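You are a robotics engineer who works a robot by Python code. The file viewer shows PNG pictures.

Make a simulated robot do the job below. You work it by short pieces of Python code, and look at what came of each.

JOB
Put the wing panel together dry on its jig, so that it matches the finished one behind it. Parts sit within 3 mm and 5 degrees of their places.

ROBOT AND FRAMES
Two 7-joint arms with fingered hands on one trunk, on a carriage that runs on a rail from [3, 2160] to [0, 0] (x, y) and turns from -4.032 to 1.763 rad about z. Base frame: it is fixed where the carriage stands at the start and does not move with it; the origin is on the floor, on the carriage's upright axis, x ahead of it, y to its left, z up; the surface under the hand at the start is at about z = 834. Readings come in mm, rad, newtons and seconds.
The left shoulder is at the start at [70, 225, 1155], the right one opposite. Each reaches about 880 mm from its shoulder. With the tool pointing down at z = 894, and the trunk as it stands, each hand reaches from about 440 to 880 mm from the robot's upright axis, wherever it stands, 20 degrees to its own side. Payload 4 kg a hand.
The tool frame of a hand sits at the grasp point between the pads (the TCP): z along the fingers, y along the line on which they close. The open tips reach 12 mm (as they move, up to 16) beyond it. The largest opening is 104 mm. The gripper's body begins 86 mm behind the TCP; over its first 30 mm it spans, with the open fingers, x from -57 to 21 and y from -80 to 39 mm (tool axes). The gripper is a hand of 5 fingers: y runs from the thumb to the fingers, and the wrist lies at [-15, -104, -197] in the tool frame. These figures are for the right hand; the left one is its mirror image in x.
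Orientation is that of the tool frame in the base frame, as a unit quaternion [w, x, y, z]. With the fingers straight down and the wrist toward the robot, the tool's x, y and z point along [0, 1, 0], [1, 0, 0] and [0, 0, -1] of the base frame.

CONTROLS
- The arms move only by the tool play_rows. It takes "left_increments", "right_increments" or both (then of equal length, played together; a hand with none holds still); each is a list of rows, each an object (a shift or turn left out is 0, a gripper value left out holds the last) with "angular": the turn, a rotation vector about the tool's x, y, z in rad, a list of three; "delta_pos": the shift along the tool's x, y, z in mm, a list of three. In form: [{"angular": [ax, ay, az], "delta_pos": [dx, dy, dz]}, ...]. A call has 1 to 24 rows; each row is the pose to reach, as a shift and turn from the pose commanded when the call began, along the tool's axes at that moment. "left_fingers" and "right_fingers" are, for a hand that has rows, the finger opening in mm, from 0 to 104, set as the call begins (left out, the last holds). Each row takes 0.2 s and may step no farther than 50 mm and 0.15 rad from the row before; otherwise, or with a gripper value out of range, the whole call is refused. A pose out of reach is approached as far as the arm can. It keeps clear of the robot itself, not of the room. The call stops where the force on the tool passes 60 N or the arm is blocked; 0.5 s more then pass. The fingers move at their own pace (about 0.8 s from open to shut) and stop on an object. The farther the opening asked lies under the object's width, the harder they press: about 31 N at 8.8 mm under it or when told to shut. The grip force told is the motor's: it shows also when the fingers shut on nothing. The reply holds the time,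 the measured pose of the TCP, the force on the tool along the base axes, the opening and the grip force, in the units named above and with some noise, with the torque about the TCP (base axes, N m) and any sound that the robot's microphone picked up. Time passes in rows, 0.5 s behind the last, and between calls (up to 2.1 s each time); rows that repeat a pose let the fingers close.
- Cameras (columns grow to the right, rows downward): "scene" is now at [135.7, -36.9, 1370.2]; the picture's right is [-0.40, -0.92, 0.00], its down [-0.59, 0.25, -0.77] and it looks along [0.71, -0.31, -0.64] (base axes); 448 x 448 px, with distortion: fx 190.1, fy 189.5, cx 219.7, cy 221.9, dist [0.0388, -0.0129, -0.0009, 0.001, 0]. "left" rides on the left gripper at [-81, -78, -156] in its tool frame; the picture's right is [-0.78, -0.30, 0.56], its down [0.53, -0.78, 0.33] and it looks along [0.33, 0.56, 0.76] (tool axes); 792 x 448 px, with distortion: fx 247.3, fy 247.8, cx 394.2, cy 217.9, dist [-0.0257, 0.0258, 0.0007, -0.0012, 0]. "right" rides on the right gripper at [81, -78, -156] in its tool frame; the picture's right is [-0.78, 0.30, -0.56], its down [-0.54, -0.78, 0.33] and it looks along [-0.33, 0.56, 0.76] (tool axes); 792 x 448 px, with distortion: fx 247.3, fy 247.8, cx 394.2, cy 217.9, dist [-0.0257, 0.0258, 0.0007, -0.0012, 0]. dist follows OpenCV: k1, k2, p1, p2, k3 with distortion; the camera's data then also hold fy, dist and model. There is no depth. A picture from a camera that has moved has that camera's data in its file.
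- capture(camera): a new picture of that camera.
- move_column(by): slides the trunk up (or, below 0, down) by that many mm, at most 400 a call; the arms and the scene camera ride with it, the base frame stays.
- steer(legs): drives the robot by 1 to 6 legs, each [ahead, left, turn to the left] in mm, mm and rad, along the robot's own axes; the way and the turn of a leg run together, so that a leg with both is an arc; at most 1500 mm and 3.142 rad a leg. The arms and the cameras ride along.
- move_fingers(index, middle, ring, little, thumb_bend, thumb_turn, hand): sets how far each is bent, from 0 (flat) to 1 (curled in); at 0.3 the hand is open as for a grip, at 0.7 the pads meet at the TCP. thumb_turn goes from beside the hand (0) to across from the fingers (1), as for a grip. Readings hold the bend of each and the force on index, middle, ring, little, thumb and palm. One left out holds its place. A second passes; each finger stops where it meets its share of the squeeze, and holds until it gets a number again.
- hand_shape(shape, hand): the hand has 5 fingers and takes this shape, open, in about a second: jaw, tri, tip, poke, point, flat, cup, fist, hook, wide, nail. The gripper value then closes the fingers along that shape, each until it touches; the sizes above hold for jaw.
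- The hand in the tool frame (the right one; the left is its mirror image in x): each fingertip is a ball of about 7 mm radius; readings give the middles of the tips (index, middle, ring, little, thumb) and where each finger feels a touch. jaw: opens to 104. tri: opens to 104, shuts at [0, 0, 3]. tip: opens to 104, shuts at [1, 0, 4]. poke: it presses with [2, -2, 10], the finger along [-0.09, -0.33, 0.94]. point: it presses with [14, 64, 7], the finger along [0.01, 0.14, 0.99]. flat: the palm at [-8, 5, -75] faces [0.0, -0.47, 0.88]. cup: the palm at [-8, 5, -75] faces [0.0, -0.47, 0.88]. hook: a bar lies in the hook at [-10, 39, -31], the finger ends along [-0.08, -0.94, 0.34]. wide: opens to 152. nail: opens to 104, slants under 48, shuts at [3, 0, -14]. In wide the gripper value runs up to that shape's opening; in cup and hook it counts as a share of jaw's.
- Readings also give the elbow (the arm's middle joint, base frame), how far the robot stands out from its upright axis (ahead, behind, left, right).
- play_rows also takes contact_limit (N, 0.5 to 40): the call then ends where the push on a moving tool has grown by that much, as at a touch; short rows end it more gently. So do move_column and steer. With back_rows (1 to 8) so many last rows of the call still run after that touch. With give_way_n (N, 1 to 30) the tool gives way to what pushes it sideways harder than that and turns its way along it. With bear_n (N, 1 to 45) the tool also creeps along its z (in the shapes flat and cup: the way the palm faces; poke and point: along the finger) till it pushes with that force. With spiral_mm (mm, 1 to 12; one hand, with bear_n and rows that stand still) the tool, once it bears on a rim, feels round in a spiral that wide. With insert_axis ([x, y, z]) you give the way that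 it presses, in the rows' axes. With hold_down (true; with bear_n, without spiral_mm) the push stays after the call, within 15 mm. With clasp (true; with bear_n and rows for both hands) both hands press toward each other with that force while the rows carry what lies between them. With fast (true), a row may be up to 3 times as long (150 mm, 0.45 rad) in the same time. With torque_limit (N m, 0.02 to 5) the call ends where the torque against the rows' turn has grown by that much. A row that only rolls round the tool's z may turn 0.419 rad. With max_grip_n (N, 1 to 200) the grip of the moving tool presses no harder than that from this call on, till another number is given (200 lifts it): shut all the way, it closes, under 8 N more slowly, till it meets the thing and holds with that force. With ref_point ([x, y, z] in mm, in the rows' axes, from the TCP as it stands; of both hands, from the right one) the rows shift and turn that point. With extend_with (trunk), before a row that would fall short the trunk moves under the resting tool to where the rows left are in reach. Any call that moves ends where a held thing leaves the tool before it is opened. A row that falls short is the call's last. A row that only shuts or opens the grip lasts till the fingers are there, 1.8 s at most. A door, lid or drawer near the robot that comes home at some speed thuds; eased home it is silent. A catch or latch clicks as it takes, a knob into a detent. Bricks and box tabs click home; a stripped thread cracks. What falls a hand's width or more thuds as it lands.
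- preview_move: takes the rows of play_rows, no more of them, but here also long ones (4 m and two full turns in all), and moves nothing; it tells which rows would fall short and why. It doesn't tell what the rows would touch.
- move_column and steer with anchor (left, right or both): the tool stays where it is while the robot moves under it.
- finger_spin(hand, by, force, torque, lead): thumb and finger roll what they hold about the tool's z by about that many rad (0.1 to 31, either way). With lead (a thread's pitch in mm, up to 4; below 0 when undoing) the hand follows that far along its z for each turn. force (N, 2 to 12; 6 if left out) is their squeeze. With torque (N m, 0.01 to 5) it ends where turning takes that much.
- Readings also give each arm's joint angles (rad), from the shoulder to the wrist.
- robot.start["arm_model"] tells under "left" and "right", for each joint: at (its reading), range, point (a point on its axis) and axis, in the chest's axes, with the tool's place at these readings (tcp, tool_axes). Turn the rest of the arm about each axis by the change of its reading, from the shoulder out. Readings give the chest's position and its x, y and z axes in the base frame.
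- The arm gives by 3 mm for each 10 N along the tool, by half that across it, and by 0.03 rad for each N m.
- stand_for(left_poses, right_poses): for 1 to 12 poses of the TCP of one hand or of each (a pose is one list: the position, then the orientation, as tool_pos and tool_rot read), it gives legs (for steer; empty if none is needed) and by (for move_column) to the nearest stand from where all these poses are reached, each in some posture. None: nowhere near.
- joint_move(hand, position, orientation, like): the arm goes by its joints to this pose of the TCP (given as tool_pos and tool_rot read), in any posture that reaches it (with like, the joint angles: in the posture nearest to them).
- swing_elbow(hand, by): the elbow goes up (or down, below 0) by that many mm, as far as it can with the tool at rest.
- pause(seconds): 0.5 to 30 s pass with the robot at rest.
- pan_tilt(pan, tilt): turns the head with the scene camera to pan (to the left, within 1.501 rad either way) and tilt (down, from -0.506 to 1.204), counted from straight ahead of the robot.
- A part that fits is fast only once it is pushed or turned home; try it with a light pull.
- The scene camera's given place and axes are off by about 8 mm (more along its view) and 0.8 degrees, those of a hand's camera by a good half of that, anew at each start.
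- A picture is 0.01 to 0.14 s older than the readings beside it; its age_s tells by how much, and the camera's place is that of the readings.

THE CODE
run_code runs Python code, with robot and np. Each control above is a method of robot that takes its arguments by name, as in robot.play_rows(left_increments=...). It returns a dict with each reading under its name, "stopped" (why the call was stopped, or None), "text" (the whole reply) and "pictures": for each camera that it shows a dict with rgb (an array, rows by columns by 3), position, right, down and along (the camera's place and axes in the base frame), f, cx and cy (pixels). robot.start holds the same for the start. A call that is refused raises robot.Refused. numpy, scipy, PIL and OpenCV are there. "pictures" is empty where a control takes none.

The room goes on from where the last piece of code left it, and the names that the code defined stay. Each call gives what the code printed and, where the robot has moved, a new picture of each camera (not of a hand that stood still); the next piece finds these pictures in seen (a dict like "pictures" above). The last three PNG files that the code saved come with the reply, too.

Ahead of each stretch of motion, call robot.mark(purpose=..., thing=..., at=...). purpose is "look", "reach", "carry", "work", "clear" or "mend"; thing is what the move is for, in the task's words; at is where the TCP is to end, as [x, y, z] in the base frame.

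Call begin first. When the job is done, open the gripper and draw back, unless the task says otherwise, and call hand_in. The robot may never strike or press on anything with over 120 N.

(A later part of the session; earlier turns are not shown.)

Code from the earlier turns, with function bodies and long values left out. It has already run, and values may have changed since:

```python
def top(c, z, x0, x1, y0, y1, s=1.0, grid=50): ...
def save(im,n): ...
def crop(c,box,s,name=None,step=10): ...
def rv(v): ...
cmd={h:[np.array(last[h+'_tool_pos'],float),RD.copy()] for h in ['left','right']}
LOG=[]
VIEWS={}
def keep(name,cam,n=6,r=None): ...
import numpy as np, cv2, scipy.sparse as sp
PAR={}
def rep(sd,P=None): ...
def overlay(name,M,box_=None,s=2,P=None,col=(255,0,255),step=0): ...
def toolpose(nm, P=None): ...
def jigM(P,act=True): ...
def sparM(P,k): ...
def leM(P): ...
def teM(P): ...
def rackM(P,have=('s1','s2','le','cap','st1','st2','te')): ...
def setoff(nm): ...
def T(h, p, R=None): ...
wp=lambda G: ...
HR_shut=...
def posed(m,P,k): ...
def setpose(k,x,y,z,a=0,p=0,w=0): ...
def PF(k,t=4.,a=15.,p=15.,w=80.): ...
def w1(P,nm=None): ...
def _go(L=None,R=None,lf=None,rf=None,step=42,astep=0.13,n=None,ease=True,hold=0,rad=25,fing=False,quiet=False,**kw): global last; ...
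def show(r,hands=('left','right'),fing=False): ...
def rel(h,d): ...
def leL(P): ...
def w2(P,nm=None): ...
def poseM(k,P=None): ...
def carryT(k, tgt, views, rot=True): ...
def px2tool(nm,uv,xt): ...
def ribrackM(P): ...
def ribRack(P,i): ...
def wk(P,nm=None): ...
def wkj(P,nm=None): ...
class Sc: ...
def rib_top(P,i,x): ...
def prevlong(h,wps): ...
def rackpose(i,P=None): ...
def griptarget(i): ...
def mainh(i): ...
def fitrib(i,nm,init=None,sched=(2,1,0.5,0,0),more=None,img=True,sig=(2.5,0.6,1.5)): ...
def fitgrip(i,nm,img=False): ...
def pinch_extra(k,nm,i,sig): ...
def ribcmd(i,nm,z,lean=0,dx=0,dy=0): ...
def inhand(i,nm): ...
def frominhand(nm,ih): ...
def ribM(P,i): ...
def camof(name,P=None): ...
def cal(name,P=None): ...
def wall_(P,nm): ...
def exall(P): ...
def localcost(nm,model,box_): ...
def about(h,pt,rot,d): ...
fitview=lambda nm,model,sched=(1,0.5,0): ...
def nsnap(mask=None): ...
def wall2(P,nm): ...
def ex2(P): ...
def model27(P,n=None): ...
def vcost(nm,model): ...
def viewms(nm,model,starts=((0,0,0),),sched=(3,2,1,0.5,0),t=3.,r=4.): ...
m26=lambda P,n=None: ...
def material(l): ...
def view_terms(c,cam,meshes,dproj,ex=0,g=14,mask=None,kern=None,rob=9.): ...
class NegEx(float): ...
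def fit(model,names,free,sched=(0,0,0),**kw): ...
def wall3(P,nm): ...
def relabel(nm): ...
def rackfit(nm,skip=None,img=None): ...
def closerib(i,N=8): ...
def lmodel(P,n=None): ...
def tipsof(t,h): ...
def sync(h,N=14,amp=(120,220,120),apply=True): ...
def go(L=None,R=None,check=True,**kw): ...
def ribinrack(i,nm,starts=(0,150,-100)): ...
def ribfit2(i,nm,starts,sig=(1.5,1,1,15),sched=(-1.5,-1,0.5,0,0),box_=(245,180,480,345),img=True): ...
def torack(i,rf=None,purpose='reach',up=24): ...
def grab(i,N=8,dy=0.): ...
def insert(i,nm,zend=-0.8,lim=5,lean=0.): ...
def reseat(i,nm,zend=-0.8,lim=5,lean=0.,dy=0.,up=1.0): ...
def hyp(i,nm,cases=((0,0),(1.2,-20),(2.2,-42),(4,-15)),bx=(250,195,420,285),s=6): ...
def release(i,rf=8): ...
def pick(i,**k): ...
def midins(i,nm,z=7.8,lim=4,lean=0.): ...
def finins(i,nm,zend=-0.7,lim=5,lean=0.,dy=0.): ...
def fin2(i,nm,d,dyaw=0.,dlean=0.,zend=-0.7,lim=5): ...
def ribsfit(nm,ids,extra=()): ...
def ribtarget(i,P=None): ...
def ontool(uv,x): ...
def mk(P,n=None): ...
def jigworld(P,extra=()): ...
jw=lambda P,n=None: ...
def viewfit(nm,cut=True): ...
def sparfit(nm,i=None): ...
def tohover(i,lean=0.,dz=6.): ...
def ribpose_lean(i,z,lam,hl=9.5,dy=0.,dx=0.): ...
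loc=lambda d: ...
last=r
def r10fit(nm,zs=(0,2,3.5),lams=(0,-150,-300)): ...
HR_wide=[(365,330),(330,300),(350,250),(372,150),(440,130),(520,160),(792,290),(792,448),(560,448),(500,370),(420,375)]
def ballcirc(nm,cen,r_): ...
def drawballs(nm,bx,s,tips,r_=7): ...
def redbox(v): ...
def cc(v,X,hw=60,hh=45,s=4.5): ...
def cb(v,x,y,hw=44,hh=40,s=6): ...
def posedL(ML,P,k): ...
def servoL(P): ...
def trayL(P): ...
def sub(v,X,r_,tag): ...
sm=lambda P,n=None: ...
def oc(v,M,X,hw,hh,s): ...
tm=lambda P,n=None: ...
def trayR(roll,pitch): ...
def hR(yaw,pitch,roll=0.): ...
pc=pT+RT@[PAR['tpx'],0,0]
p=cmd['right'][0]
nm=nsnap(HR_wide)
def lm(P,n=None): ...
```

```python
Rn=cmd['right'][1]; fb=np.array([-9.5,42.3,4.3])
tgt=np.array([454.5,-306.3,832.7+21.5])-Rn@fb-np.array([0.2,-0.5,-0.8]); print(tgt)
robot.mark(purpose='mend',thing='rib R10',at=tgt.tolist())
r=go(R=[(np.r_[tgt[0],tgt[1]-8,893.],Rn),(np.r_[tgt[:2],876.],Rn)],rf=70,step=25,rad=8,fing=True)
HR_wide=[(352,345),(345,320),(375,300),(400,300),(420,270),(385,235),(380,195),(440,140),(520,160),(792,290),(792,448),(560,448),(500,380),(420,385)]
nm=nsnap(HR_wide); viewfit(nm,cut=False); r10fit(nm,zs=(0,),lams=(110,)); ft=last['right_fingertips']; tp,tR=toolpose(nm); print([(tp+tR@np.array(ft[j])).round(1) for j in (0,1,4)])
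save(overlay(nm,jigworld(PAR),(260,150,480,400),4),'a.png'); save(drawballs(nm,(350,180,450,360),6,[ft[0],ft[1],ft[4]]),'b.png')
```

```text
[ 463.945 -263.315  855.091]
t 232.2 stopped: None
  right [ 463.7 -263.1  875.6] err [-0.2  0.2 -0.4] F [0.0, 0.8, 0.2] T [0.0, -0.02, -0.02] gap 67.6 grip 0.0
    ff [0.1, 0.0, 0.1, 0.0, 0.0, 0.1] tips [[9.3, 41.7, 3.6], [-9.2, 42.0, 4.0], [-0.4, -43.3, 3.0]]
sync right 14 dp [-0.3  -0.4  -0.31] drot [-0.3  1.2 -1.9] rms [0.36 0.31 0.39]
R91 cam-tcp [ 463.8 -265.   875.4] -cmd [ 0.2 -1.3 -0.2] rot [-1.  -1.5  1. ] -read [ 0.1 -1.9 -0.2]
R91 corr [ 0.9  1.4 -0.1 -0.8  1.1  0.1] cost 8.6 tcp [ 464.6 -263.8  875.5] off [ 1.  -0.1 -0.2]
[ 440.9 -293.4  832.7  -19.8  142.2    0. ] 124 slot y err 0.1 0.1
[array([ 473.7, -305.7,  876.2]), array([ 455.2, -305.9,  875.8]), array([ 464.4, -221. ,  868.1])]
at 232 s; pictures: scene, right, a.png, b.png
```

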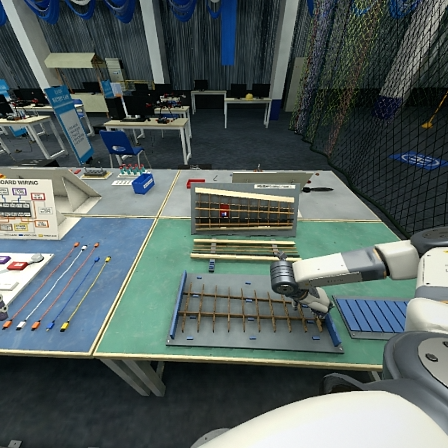

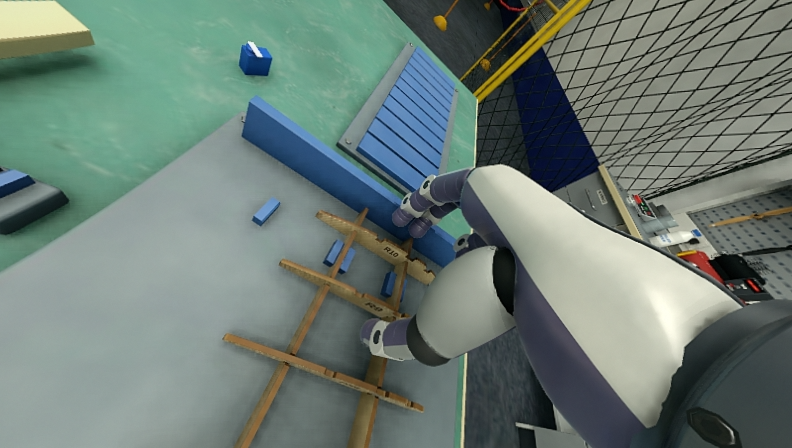

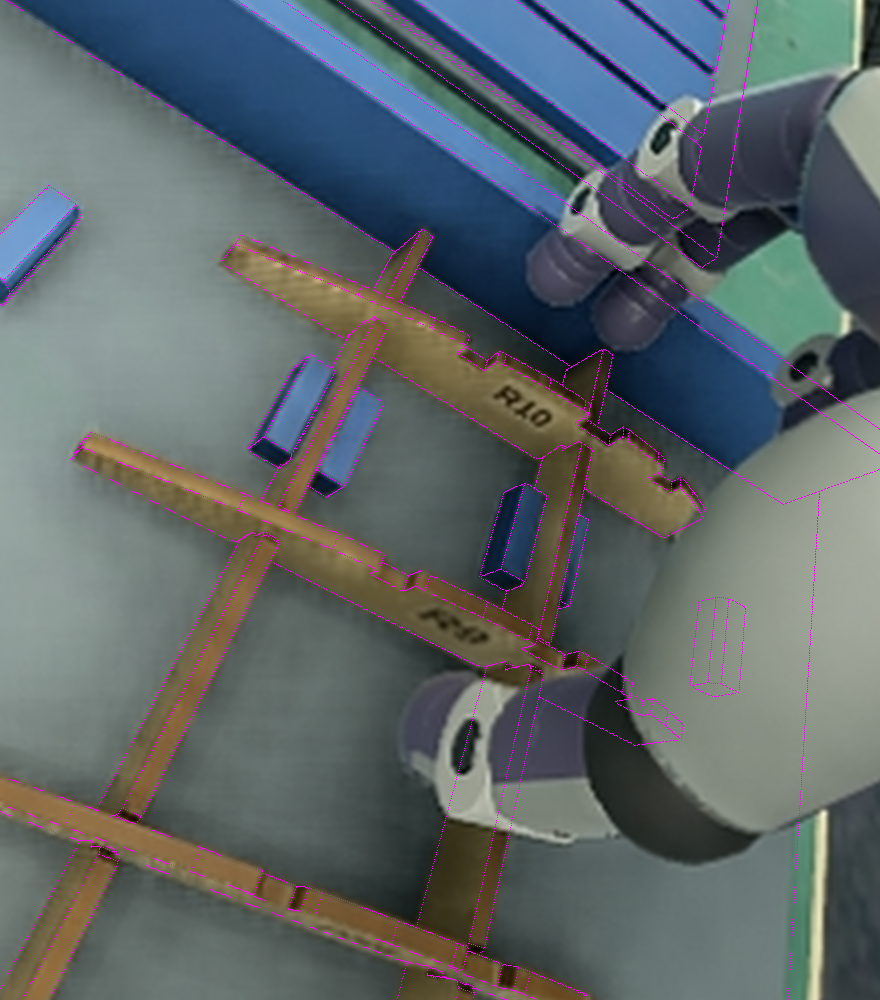

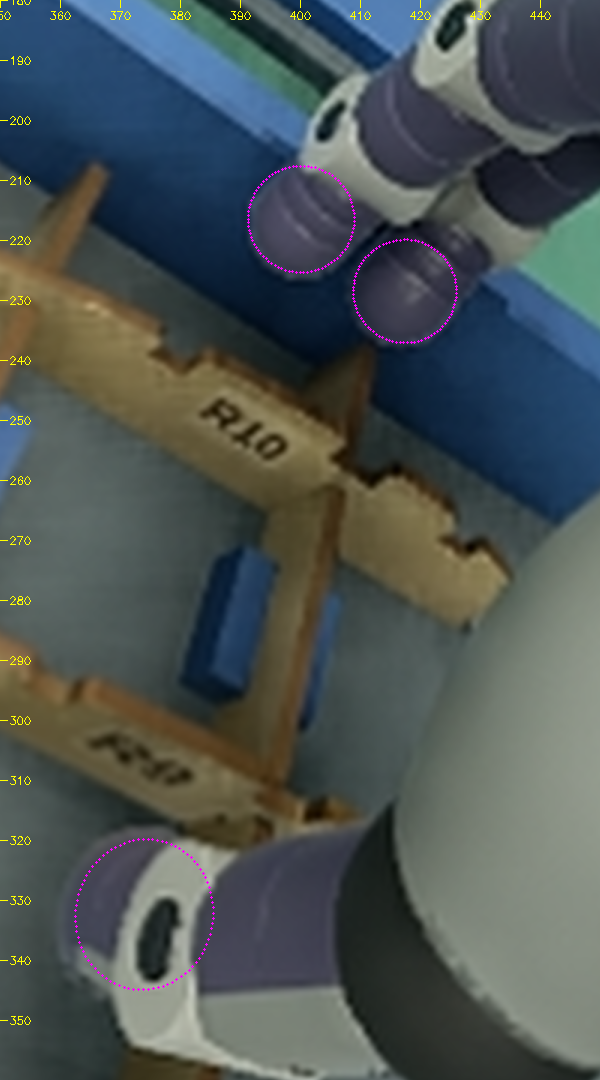

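```python
p=cmd['right'][0]
r=go(R=[(p+[0,-0.3,-6],None),(p+[0,-0.3,-21.3],None),(p+[0,1.2,-21.3],None)],step=5,contact_limit=3.5,rad=0.5,hold=1,fing=True)
nm=nsnap(HR_wide); viewfit(nm,cut=False); r10fit(nm,zs=(0,),lams=(120,60,0)); ft=last['right_fingertips']; tp,tR=toolpose(nm); print([(tp+tR@np.array(ft[j])).round(1) for j in (0,1,4)],'top',PAR['B10_y']-PAR['B10_p']*.02)
save(np.vstack([overlay(nm,jigworld(PAR),(310,190,460,290),6),crop(VIEWS[nm],(310,190,460,290),6)]),'a.png')
```

```text
t 233.9 stopped: stopped in row 6 (right hand): the force on the tool changed by as much as 
  right [ 463.1 -262.8  862.4] err [-0.5  1.2 -0. ] F [0.0, 1.6, 0.1] T [-0.01, 0.03, 0.02] gap 67.2 grip 0.1
    ff [0.0, 0.6, 0.0, 0.0, 0.0, 0.0] tips [[9.3, 41.7, 3.6], [-8.6, 40.6, 3.9], [-0.4, -43.3, 3.0]]
   right_touch : [None, [-9.0, 58.4, -3.5], None, None, None]
sync right 20 dp [-0.08 -0.45 -0.67] drot [0.1 0.5 1.2] rms [0.4  0.33 0.38]
R92 cam-tcp [ 464.7 -264.5  861.9] -cmd [ 1.1 -0.1  0.1] rot [-3.3 -1.8 -0. ] -read [ 1.6 -1.7 -0.5]
R92 corr [ 0.8  0.3 -0.1  0.6  0.6 -0.5] cost 8.5 tcp [ 465.4 -264.1  861.8] off [1.8 0.4 0.1]
[ 441.1 -293.2  832.7  -20.3  162.1    0. ] 79 slot y err -0.0 0.1
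[ 441.2 -293.5  832.7  -18.   150.5    0. ] 80 slot y err -0.1 0.1
[ 441.2 -293.5  832.7  -19.6  131.4    0. ] 82 slot y err 0.0 0.1
[array([ 474.5, -306. ,  862.5]), array([ 456.6, -304.8,  862.1]), array([ 465.2, -221.3,  854.4])] top -296.46836562254344
at 234 s; pictures: scene, right, a.png
```

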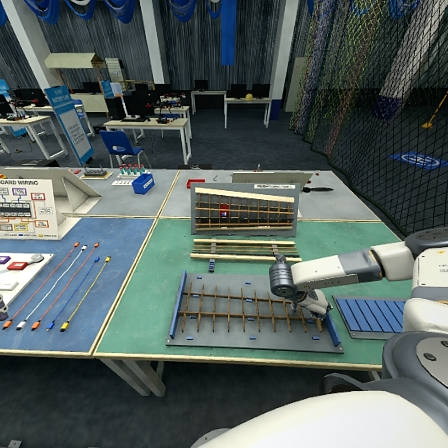

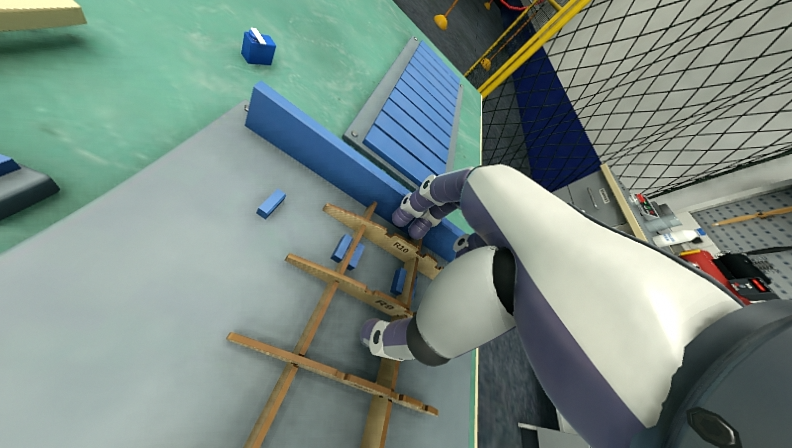

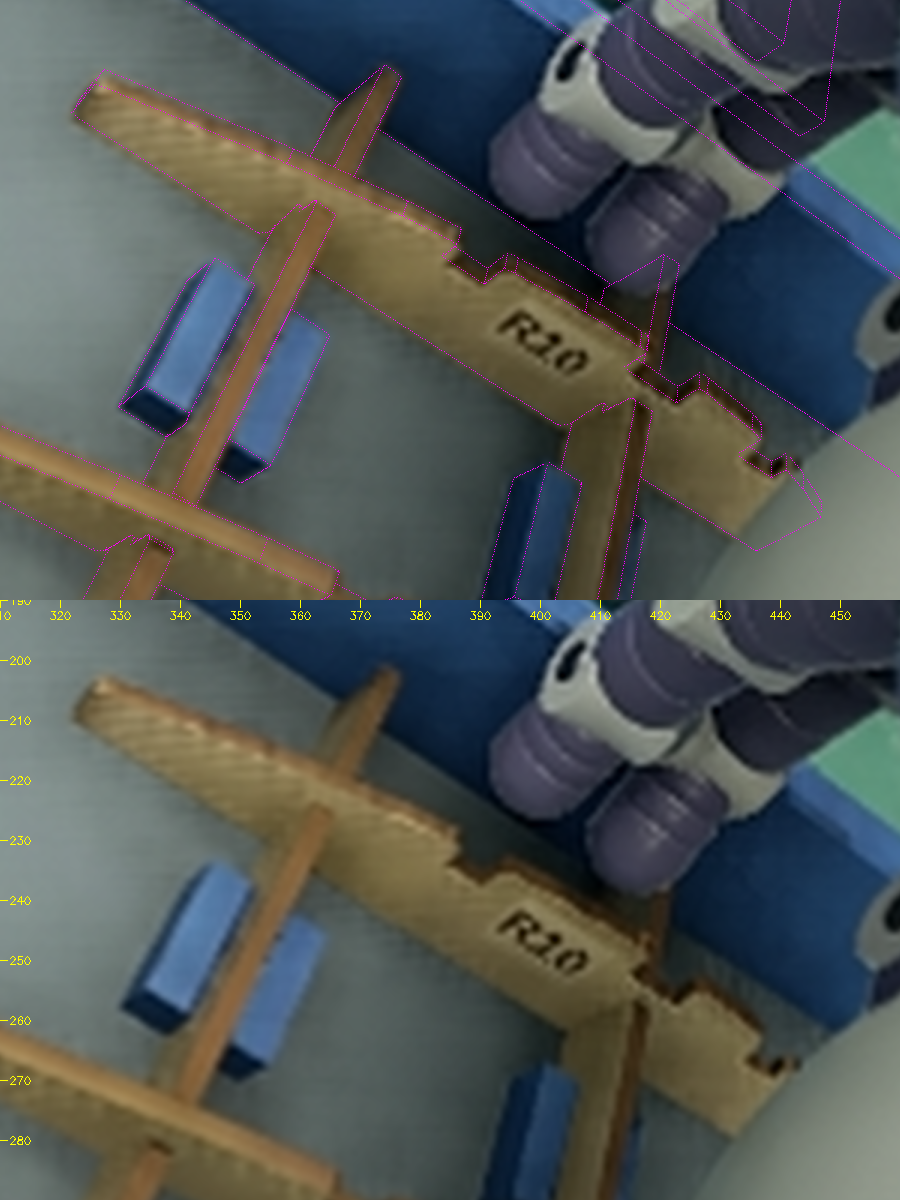

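```python
p,R=cmd['right']; mb=np.array([-8.9,41.3,3.9]); R2=rv([0,np.radians(20),0])@R; p2=p+R@mb+[-10,0.7,-0.3]-R2@mb; print(p2-p)
robot.mark(purpose='mend',thing='rib R10',at=(p2+[0,2.8,0]).tolist())
r=go(R=[(p+[0,0.6,0.5],None),(p2,R2),(p2+[0,1.6,0],R2)],step=4,astep=0.06,contact_limit=4,rad=0.3,hold=1,fing=True)
nm=nsnap(HR_wide); viewfit(nm,cut=False); r10fit(nm,zs=(0,),lams=(130,60,0)); ft=last['right_fingertips']; tp,tR=toolpose(nm); print([(tp+tR@np.array(ft[j])).round(1) for j in (0,1,4)],'top',PAR['B10_y']-PAR['B10_p']*.02)
save(np.vstack([overlay(nm,jigworld(PAR),(310,180,460,280),6),crop(VIEWS[nm],(310,180,460,280),6)]),'a.png')
```

```text
[-10.628   0.7    -3.389]
t 236.0 stopped: None
  right [ 452.3 -261.5  859.2] err [-0.6  0.7  0.8] F [0.3, 1.0, 0.0] T [-0.09, 0.01, 0.01] gap 68.3 grip 0.0
    ff [0.0, 0.9, 0.0, 0.1, 0.0, 0.0] tips [[9.3, 41.7, 3.6], [-9.0, 42.2, 4.0], [-0.4, -43.3, 3.0]]
   right_touch : [None, [-7.1, 59.2, -3.8], None, None, None]
sync right 14 dp [0.09 0.13 0.07] drot [-0.1 -0.3 -0.3] rms [0.39 0.35 0.37]
R93 cam-tcp [ 454.3 -263.   858.5] -cmd [ 1.3 -1.   0. ] rot [-1.9 -1.9  1.6] -read [ 2.  -1.5 -0.7]
R93 corr [ 0.1  0.6 -0.4  1.1  0.6 -1. ] cost 8.3 tcp [ 454.3 -262.2  858. ] off [ 1.3 -0.2 -0.4]
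[ 440.9 -293.5  832.7  -12.6  145.     0. ] 55 slot y err -0.1 0.4
[ 440.9 -293.7  832.7   -8.9  114.9    0. ] 52 slot y err -0.0 0.6
[ 440.9 -293.8  832.7   -9.8  100.8    0. ] 52 slot y err 0.0 0.6
[array([ 463.1, -304.1,  855.5]), array([ 445.7, -304.6,  861.4]), array([ 451.6, -219.4,  851.2])] top -296.0134938888768
at 236 s; pictures: scene, right, a.png
```

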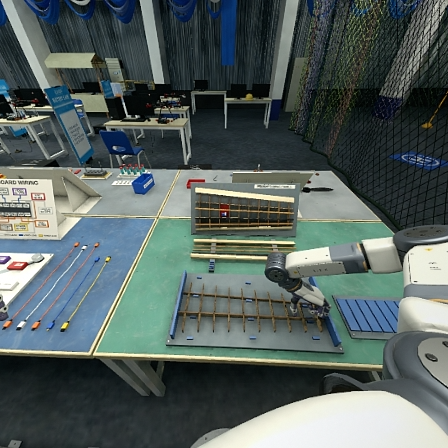

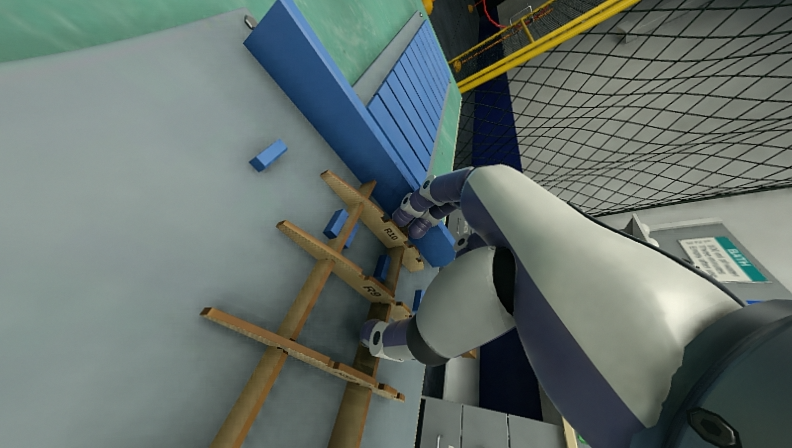

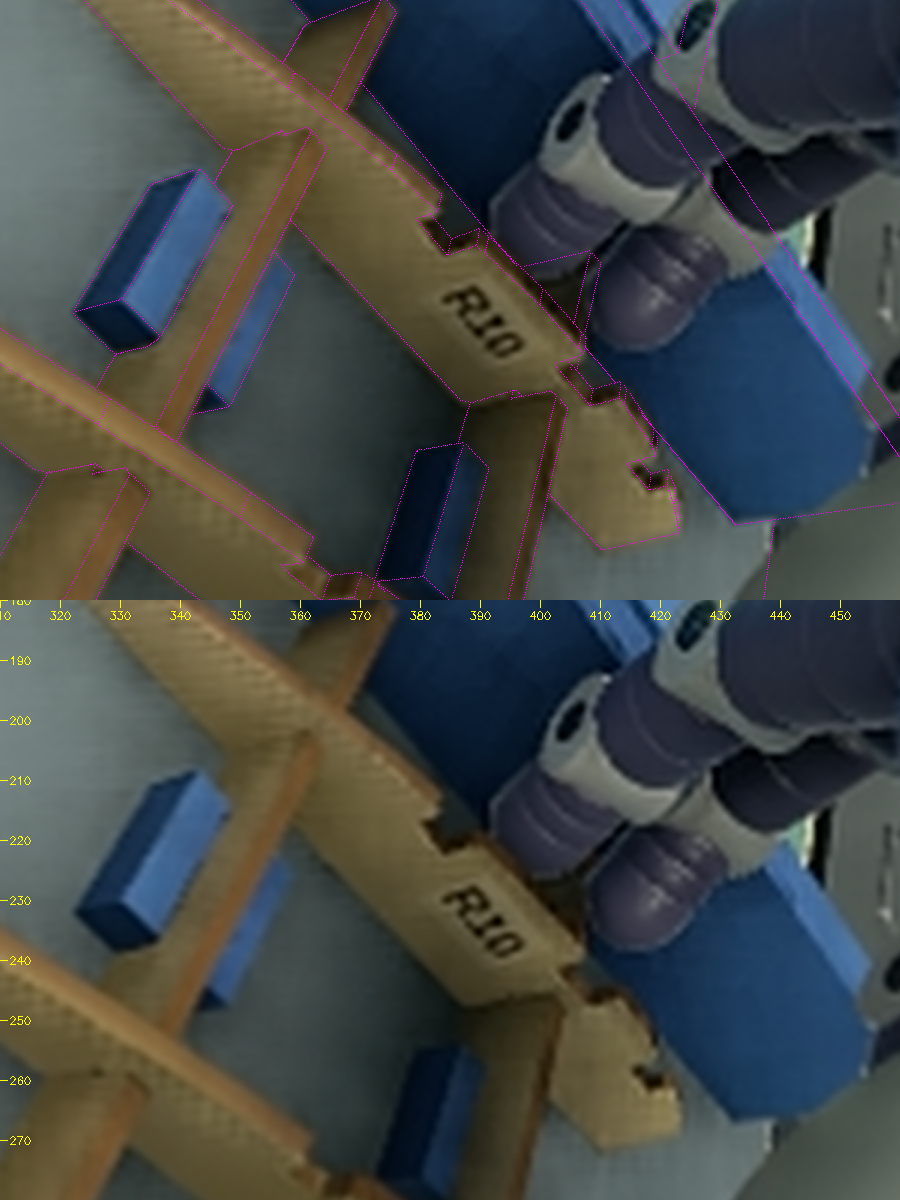

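```python
def r10look():
    nm=nsnap(HR_wide); viewfit(nm,cut=False); sparfit(nm); r10fit(nm,zs=(0,),lams=(100,40,-20)); ft=last['right_fingertips']; tp,tR=toolpose(nm); print([(tp+tR@np.array(ft[j])).round(1) for j in (0,1,4)],'top',PAR['B10_y']-PAR['B10_p']*.02)
    save(np.vstack([overlay(nm,jigworld(PAR),(310,180,460,280),6),crop(VIEWS[nm],(310,180,460,280),6)]),'a.png'); return nm
r=go(R=rel('right',[0,1.3,0]),n=2,hold=1,fing=True); nm=r10look()
```

```text
t 237.1 stopped: None
  right [ 451.6 -260.6  859.2] err [-1.4  0.1  0.8] F [-0.8, -0.9, -0.2] T [-0.01, -0.02, 0.01] gap 68.6 grip 0.0
    ff [0.0, 0.0, 0.1, 0.1, 0.1, 0.1] tips [[9.3, 41.7, 3.6], [-8.7, 42.8, 4.8], [-0.4, -43.3, 3.0]]
sync right 14 dp [-0.01 -0.11  0.15] drot [-0.7  0.2 -0.3] rms [0.39 0.33 0.55]
R94 cam-tcp [ 452.8 -261.3  858.4] -cmd [-0.2 -0.4 -0.2] rot [ 0.2 -3.4  1.1] -read [ 1.2 -0.7 -0.8]
R94 corr [ 1.5 -0.  -0.3  1.   0.6 -0.7] cost 8.3 tcp [ 454.1 -261.1  858.1] off [ 1.1 -0.2 -0.5]
S1_x 441.19(0.20), S1_y -69.68(0.17), S1_w -7.05(14.18), S2_x 507.28(0.15), S2_y -70.43(0.11), S2_w -10.22(12.25)
[ 440.9 -294.3  832.7   -3.1   34.1    0. ] 46 slot y err 0.1 0.7
[ 440.9 -294.5  832.7   -3.2   19.3    0. ] 44 slot y err 0.0 0.7
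[ 440.9 -294.7  832.7   -1.4    8.5    0. ] 46 slot y err -0.0 0.7
[array([ 462.9, -302.9,  855.6]), array([ 445.6, -304. ,  860.6]), array([ 451.5, -218.2,  851.4])] top -294.8475731310086
at 237 s; pictures: scene, a.png
```

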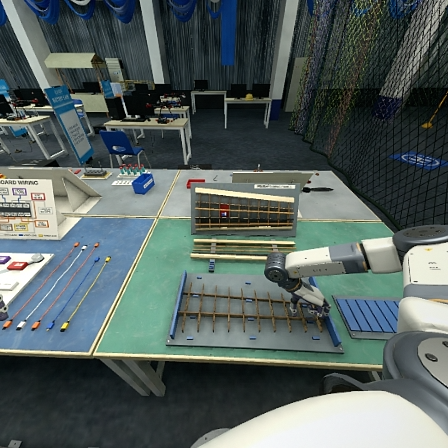

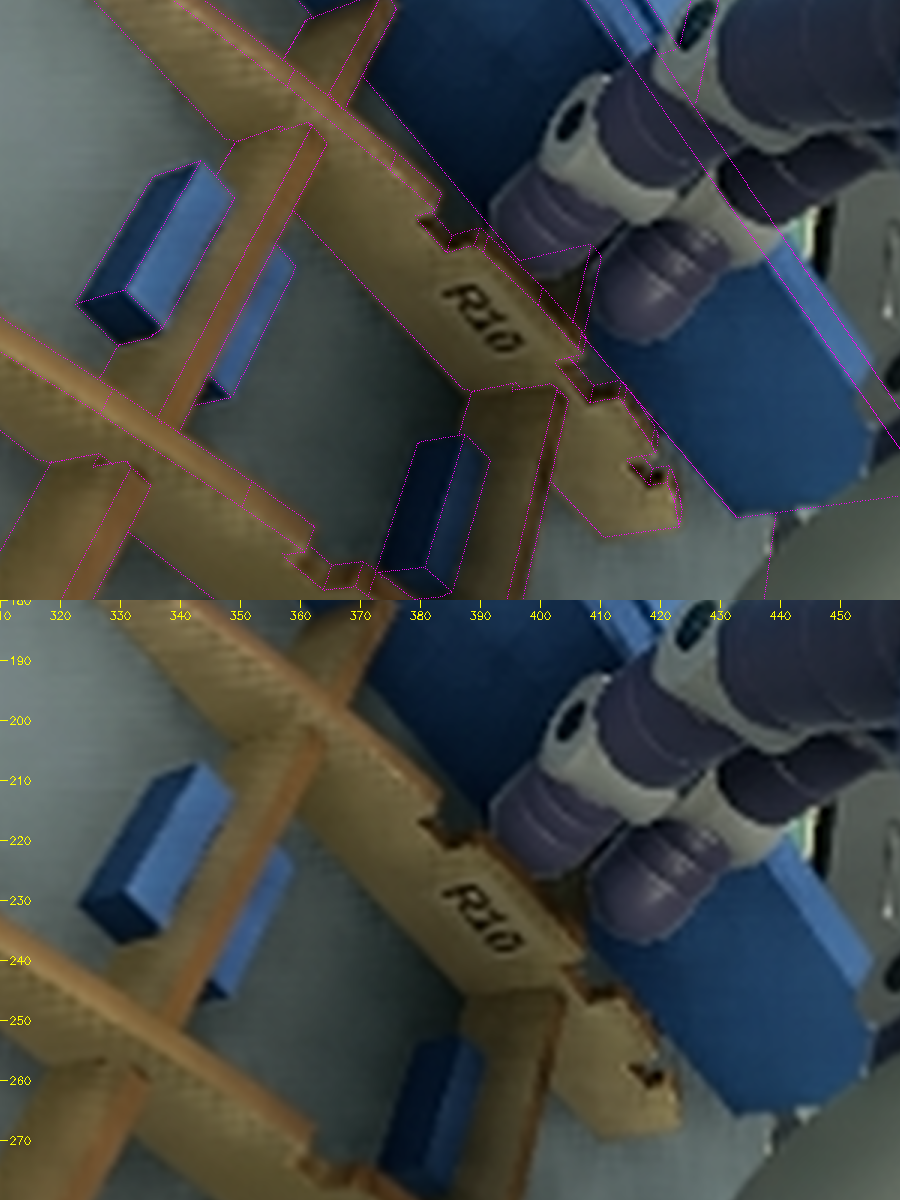

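```python
p=cmd['right'][0]; robot.mark(purpose='clear',thing='rib R10',at=(p+[0,-0.6,40]).tolist())
r=go(R=[(p+[0,-0.7,1],None),(p+[0,-0.7,12],None),(p+[0,-0.7,42],None)],step=12,rad=0.5,fing=True)
nm=nsnap(HR_wide); viewfit(nm,cut=False); sparfit(nm); r10fit(nm,zs=(0,),lams=(60,0,-60)); ribsfit(nm,[9,8])
save(overlay(nm,jigworld(PAR),(200,180,440,420),4),'a.png')
```

```text
t 238.7 stopped: None
  right [ 453.7 -261.   899.5] err [ 0.7  0.5 -1.1] F [-0.2, -0.2, -0.5] T [-0.01, 0.02, -0.01] gap 68.6 grip 0.0
    ff [0.0, 0.0, 0.0, 0.1, 0.0, 0.0] tips [[9.3, 41.7, 3.6], [-9.3, 41.7, 3.5], [-0.4, -43.3, 3.0]]
sync right 14 dp [ 0.06 -0.04 -0.35] drot [ 0.6 -0.3  0.3] rms [0.42 0.34 0.44]
R95 cam-tcp [ 452.9 -262.6  900.2] -cmd [-0.2 -1.1 -0.1] rot [ 1.7 -4.2  0.1] -read [-0.8 -1.6  0.7]
R95 corr [ 1.5  1.8 -1.  -0.4  0.3 -0. ] cost 8.9 tcp [ 454.3 -260.9  899.2] off [ 1.3  0.7 -1. ]
S1_x 441.31(0.18), S1_y -69.63(0.19), S1_w -9.10(13.15), S2_x 507.33(0.16), S2_y -70.49(0.13), S2_w -8.28(12.67)
[ 440.8 -294.4  832.7   -6.5   16.8    0. ] 104 slot y err 0.1 0.7
[ 440.9 -294.4  832.7   -6.2   11.7    0. ] 102 slot y err 0.1 0.7
[ 440.9 -294.5  832.7   -4.7    6.7    0. ] 108 slot y err 0.0 0.7
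B9 [ 441.1 -245.2  832.7   -7.7   -0.6    0. ] nominal y -245.7 8.59
B8 [ 441.  -195.1  832.7   -9.9   -2.8    0. ] nominal y -195.7 8.53
at 239 s; pictures: scene, right, a.png
```

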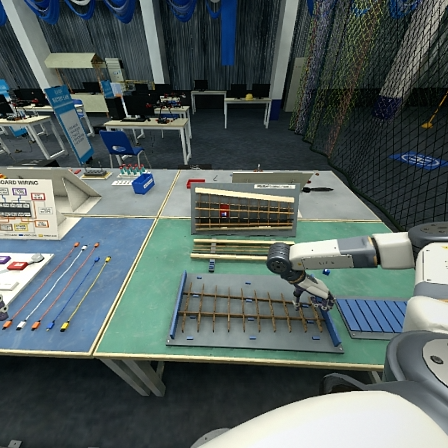

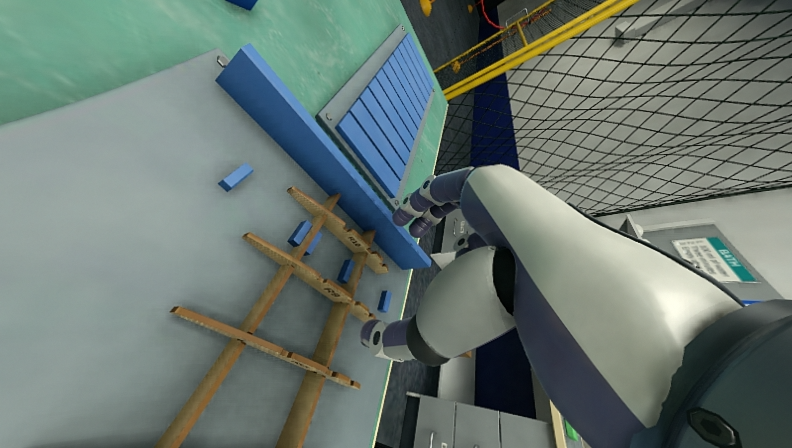

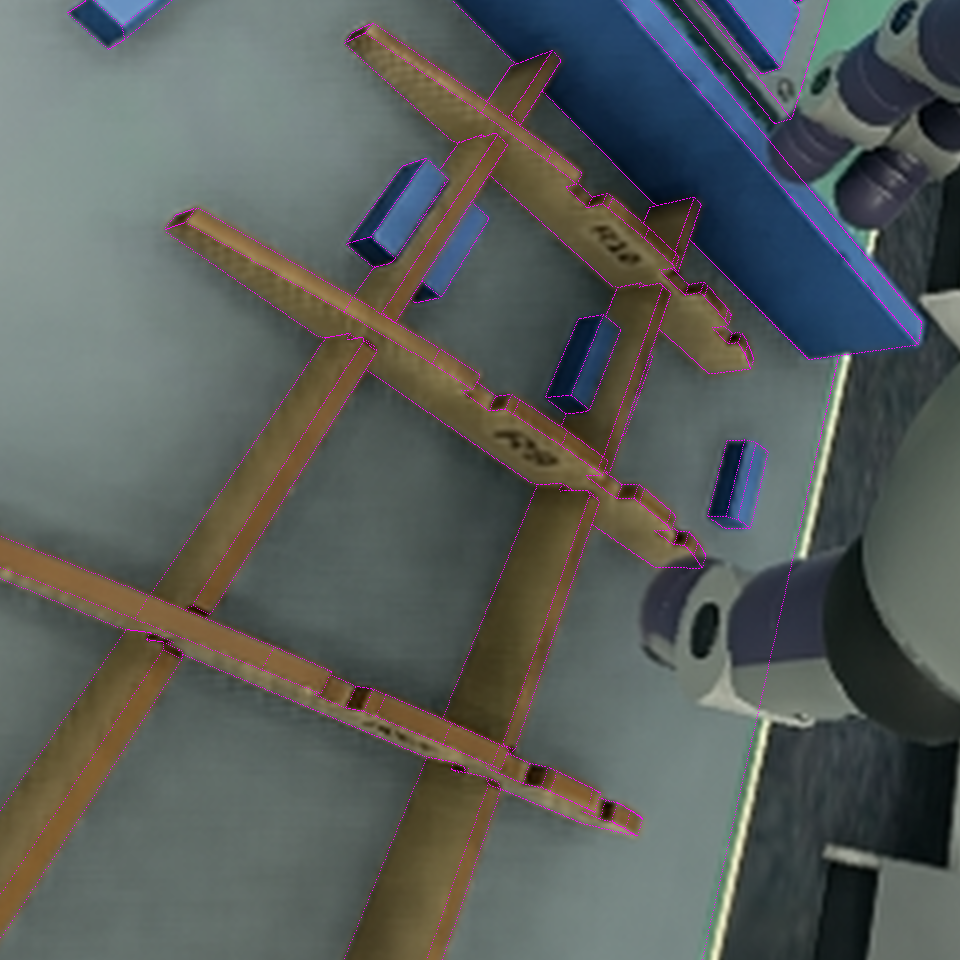

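```python
DZ=170; Rd=hR(-42,18); Pd=np.r_[pc[:2],836]-Rd@[0,-12,3]; z=np.array([0,0,DZ]); p=cmd['right'][0]; print(Pd)
pre=Pd+z+[-6,6,32]
prevlong('right',[(pre,Rd),(Pd+z+[0,0,-3],Rd),(Pd+z+[-55,57,0],Rd),(np.array([652,-680,860])+z,hR(-25,4)),(np.array([652,-680,834])+z,hR(-25,4)),(np.array([640,-660,900])+z,hR(-25,4)),
          (np.array([465,29,900])+z,hR(0,-10)),(np.array([465,29,860])+z,hR(0,-10))])
robot.mark(purpose='reach',thing='servo tray',at=Pd.tolist())
r=go(R=(pre,Rd),rf=8,step=48); print(r['right_joint angles'],r['right_elbow'])
def column(by,**k):
    global last
    r=robot.move_column(by=by,**k); last=r; LOG.append(({'column':by},k,{a:b for a,b in r.items() if a!='pictures'})); print(r['stopped'],r['chest position'],r['trunk travel left (down, up)'])
    for h in ('left','right'):
        if k.get('anchor') not in (h,'both'): cmd[h][0]=cmd[h][0]+[0,0,by]
        sync(h,amp=(100,100,80))
    show(r,['left','right']); return r
r=column(-DZ)
HR8=HR_shut; nm=nsnap(); save(overlay(nm,tm(PAR),(250,150,520,400),4),'a.png')
```

```text
[ 714.857 -744.093  842.561]
right hand would fall short: row 5 (row 5: joint 7 at its end (1 is at the shoulder); short by 21.0 mm and 0.035 rad; another posture of the arm reaches the last pose; with extend_with the robot looks for a place from which the rows are in reach)
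t 242.1 stopped: None
  right [ 709.1 -737.5 1048.4] err [0.2 0.6 3.8] F [0.6, -0.2, -1.0] T [0.01, 0.0, -0.01] gap 7.6 grip 0.3
sync right 14 dp [0.02 0.05 0.23] drot [-0.7  0.5 -0.3] rms [0.32 0.33 0.42]
[1.243, 1.587, -1.658, 0.691, -1.735, 0.41, -2.546] [318.4, -474.1, 1276.3]
None [-1.0, 1.4, 1115.4] [-611.0, 329.0]
sync left 14 dp [-0.08 -0.08 -0.38] drot [-0.5  1.4  0.5] rms [0.47 0.5  0.32]
sync right 14 dp [ 0.64 -0.01  1.23] drot [-0.9  0.6  0.7] rms [0.3  0.35 0.38]
t 244.8 stopped: None
  left [279.9 461.4 960.6] err [ 0.1 -1.4  1.5] F [-0.4, 0.5, -0.3] T [0.02, 0.0, 0.05] gap 9.4 grip 0.1
  right [ 709.1 -738.4  877.8] err [-0.4 -0.3  1.8] F [0.0, -0.7, -0.4] T [-0.02, -0.02, 0.02] gap 7.6 grip 0.0
R96 cam-tcp [ 710.6 -737.5  877.4] -cmd [1.  0.5 1.4] rot [-0.1 -6.4 -3. ] -read [ 1.5  0.9 -0.4]
at 245 s; pictures: scene, right, left, a.png
```

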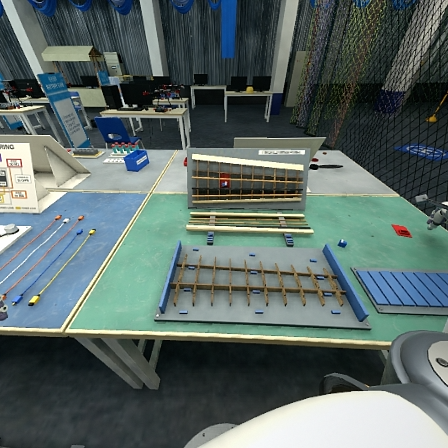

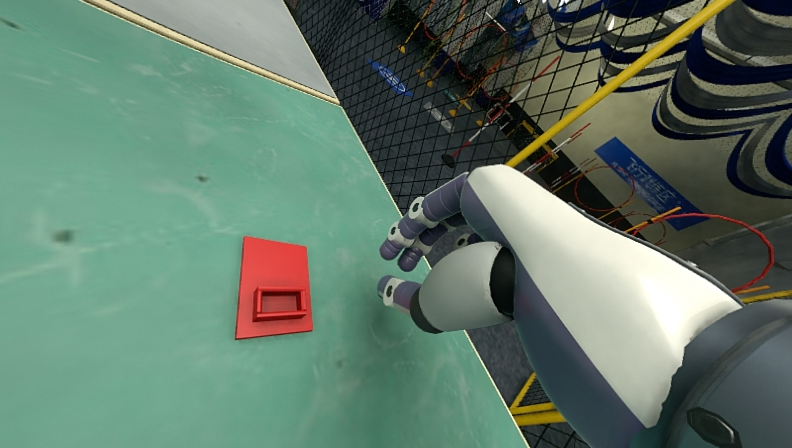

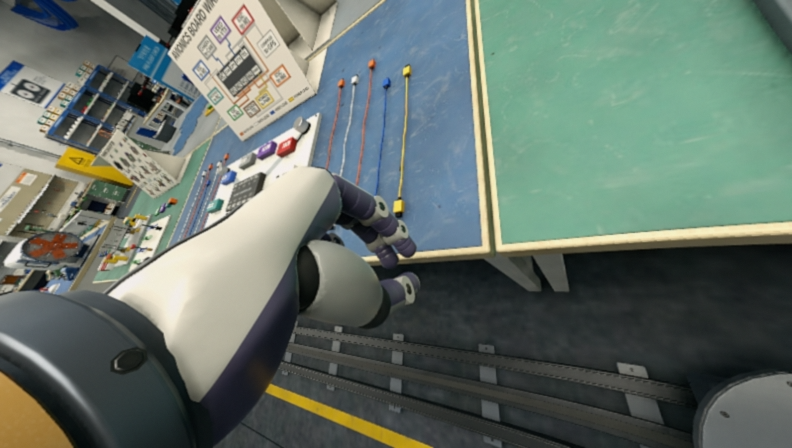

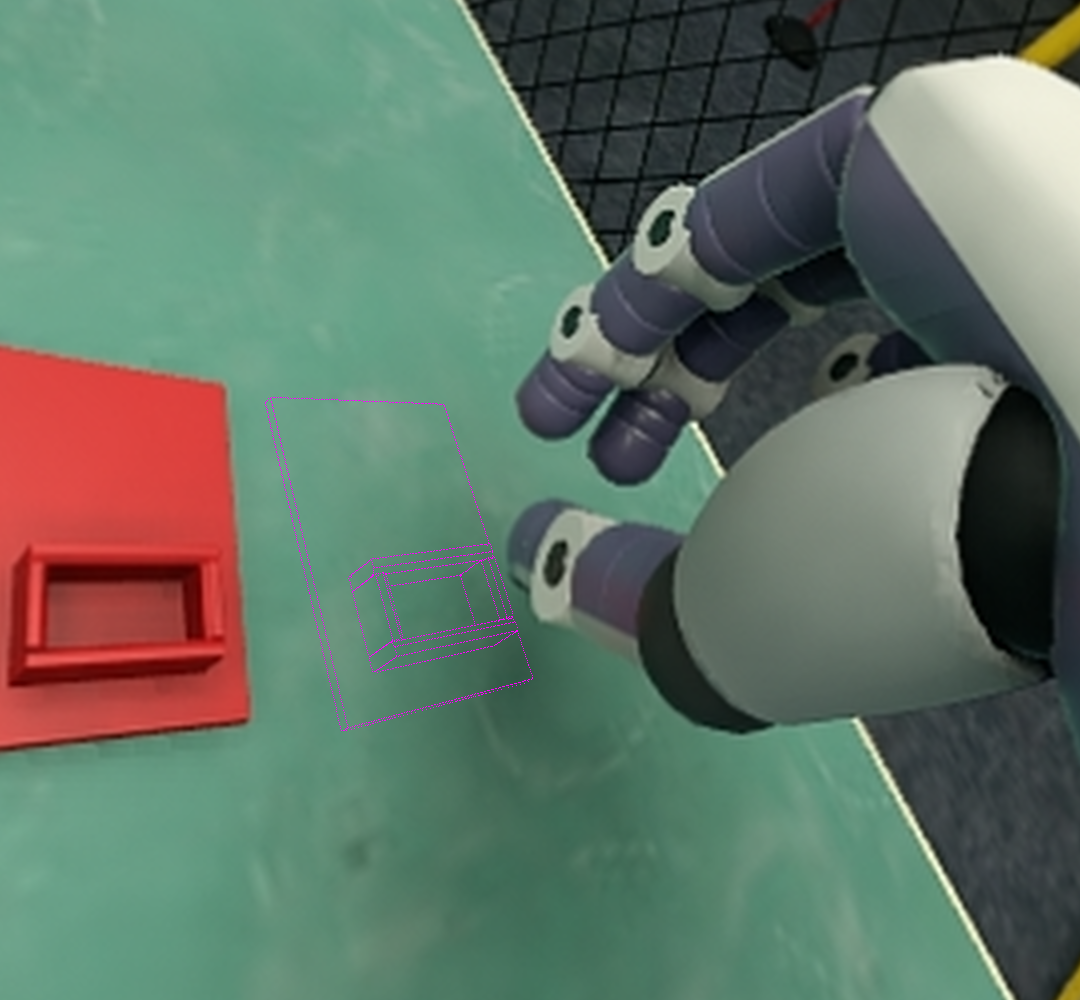

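```python
keep('Sy','scene',3)
ims=[top(cal(v),821.5,640,820,-800,-620,2,20) for v in ('R96','Sy','R26','R1','Sx','S1')]
save(np.vstack([np.hstack(ims[:3]),np.hstack(ims[3:])]),'a.png'); print(VIEWS['R96']['position'],VIEWS['R26']['position'],[PAR['T_'+a] for a in 'xyzapw'],last['robot x, y, heading'])
```

```text
[ 673.1 -595.3 1001.2] [ 550.7 -586.8 1033. ] [689.4378789279112, -734.4608998559038, 819.2, -147.29781661574617, 0, 0] [-1.0, 0.3, 0.444]
at 245 s; pictures: a.png
```

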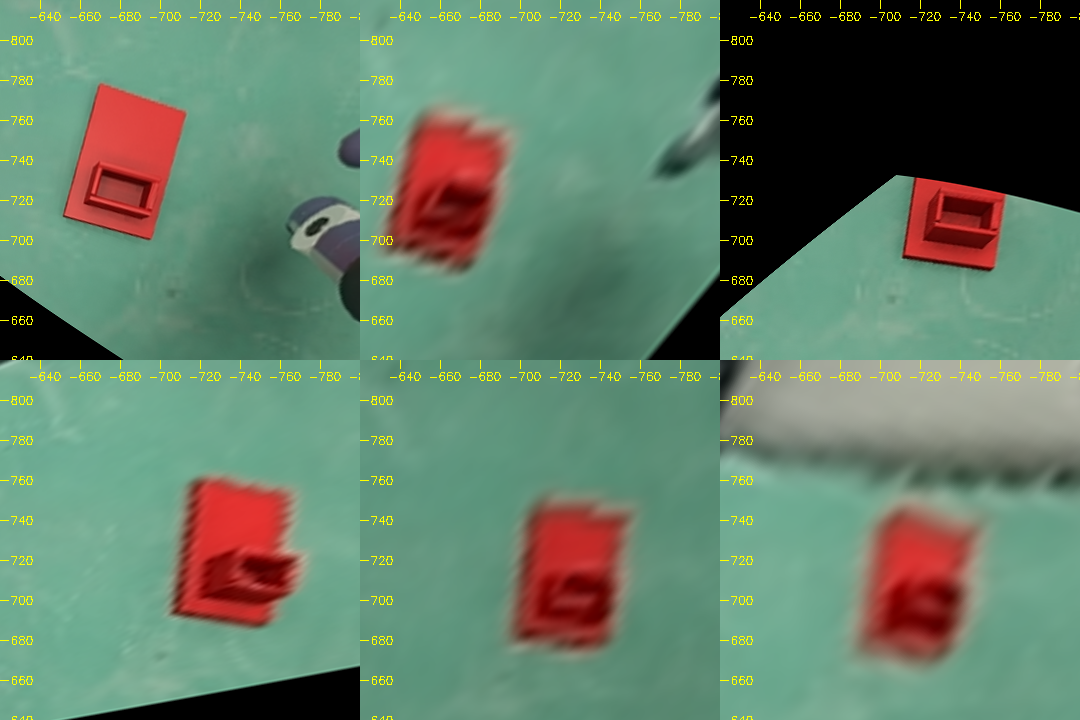

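```python
for a,kw,rr in LOG[-2:]:
    print([ (k,v) for k,v in rr.items() if k not in('text',) and not k.startswith(('left_','right_'))]); print([l for l in rr['text'].split('\n') if not l.startswith(('left_','right_'))])
print([(round(rr['clock']),[l for l in rr['text'].split('\n') if 'sound' in l or 'heard' in l]) for a,kw,rr in LOG if 'sound' in rr['text'] or 'heard' in rr['text']])
setpose('T',706.5,-673.5,819.2,-265,0,0)
sd=fit(tm,['R96'],{'T_x':4,'T_y':4,'T_a':50},sched=(2,1,0.5,0),neff=30,verbose=False,g=20)
sd=fit(tm,['R96'],{'T_x':2,'T_y':2,'T_a':30,'T_z':1.5,'tl':2,'tsl':40},sched=(0.5,0,0),neff=30,verbose=False,g=20); rep(sd)
save(overlay('R96',tm(PAR),(220,225,340,350),8),'a.png')
r_=VIEWS['Sy']; save(np.hstack([crop(r_,(140,140,448,340),3.4)]),'b.png')
```

```text
[('stopped', None), ('clock', 242.1), ("right joints allow a turn about the tool's z of", [0.873, 0.0]), ('trunk travel left (down, up)', [-781.0, 159.0]), ('robot x, y, heading', [-1.0, 0.3, 0.444]), ('stands out', [1129.0, 228.0, 2207.0, 1014.0]), ('chest position', [-0.5, -0.7, 1282.9]), ('chest axes', [[0.9052, 0.4251, 0.0001], [-0.4251, 0.9052, -0.0001], [-0.0002, 0.0, 1.0]]), ('head pan, tilt', [-0.407, 0.691])]
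['clock: 242.1', "right joints allow a turn about the tool's z of: [0.873, 0.0]", 'trunk travel left (down, up): [-781.0, 159.0]', 'robot x, y, heading: [-1.0, 0.3, 0.444]', 'stands out: [1129.0, 228.0, 2207.0, 1014.0]', 'chest position: [-0.5, -0.7, 1282.9]', 'chest axes: [[0.9052, 0.4251, 0.0001], [-0.4251, 0.9052, -0.0001], [-0.0002, 0.0, 1.0]]', 'head pan, tilt: [-0.407, 0.691]']
[('stopped', None), ('clock', 244.8), ('trunk travel left (down, up)', [-611.0, 329.0]), ('robot x, y, heading', [-1.0, 0.3, 0.444]), ('stands out', [1129.0, 228.0, 2207.0, 1014.0]), ('chest position', [-1.0, 1.4, 1115.4]), ('chest axes', [[0.9052, 0.4251, 0.0002], [-0.4251, 0.9052, -0.0001], [-0.0003, 0.0, 1.0]]), ('head pan, tilt', [-0.407, 0.691])]
['clock: 244.8', 'trunk travel left (down, up): [-611.0, 329.0]', 'robot x, y, heading: [-1.0, 0.3, 0.444]', 'stands out: [1129.0, 228.0, 2207.0, 1014.0]', 'chest position: [-1.0, 1.4, 1115.4]', 'chest axes: [[0.9052, 0.4251, 0.0002], [-0.4251, 0.9052, -0.0001], [-0.0003, 0.0, 1.0]]', 'head pan, tilt: [-0.407, 0.691]']
[]
T_x 706.40(0.04), T_y -673.49(0.07), T_a -268.32(0.86), T_z 819.28(0.18), tl 67.35(0.10), tsl 55.68(4.88)
at 245 s; pictures: a.png, b.png
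```

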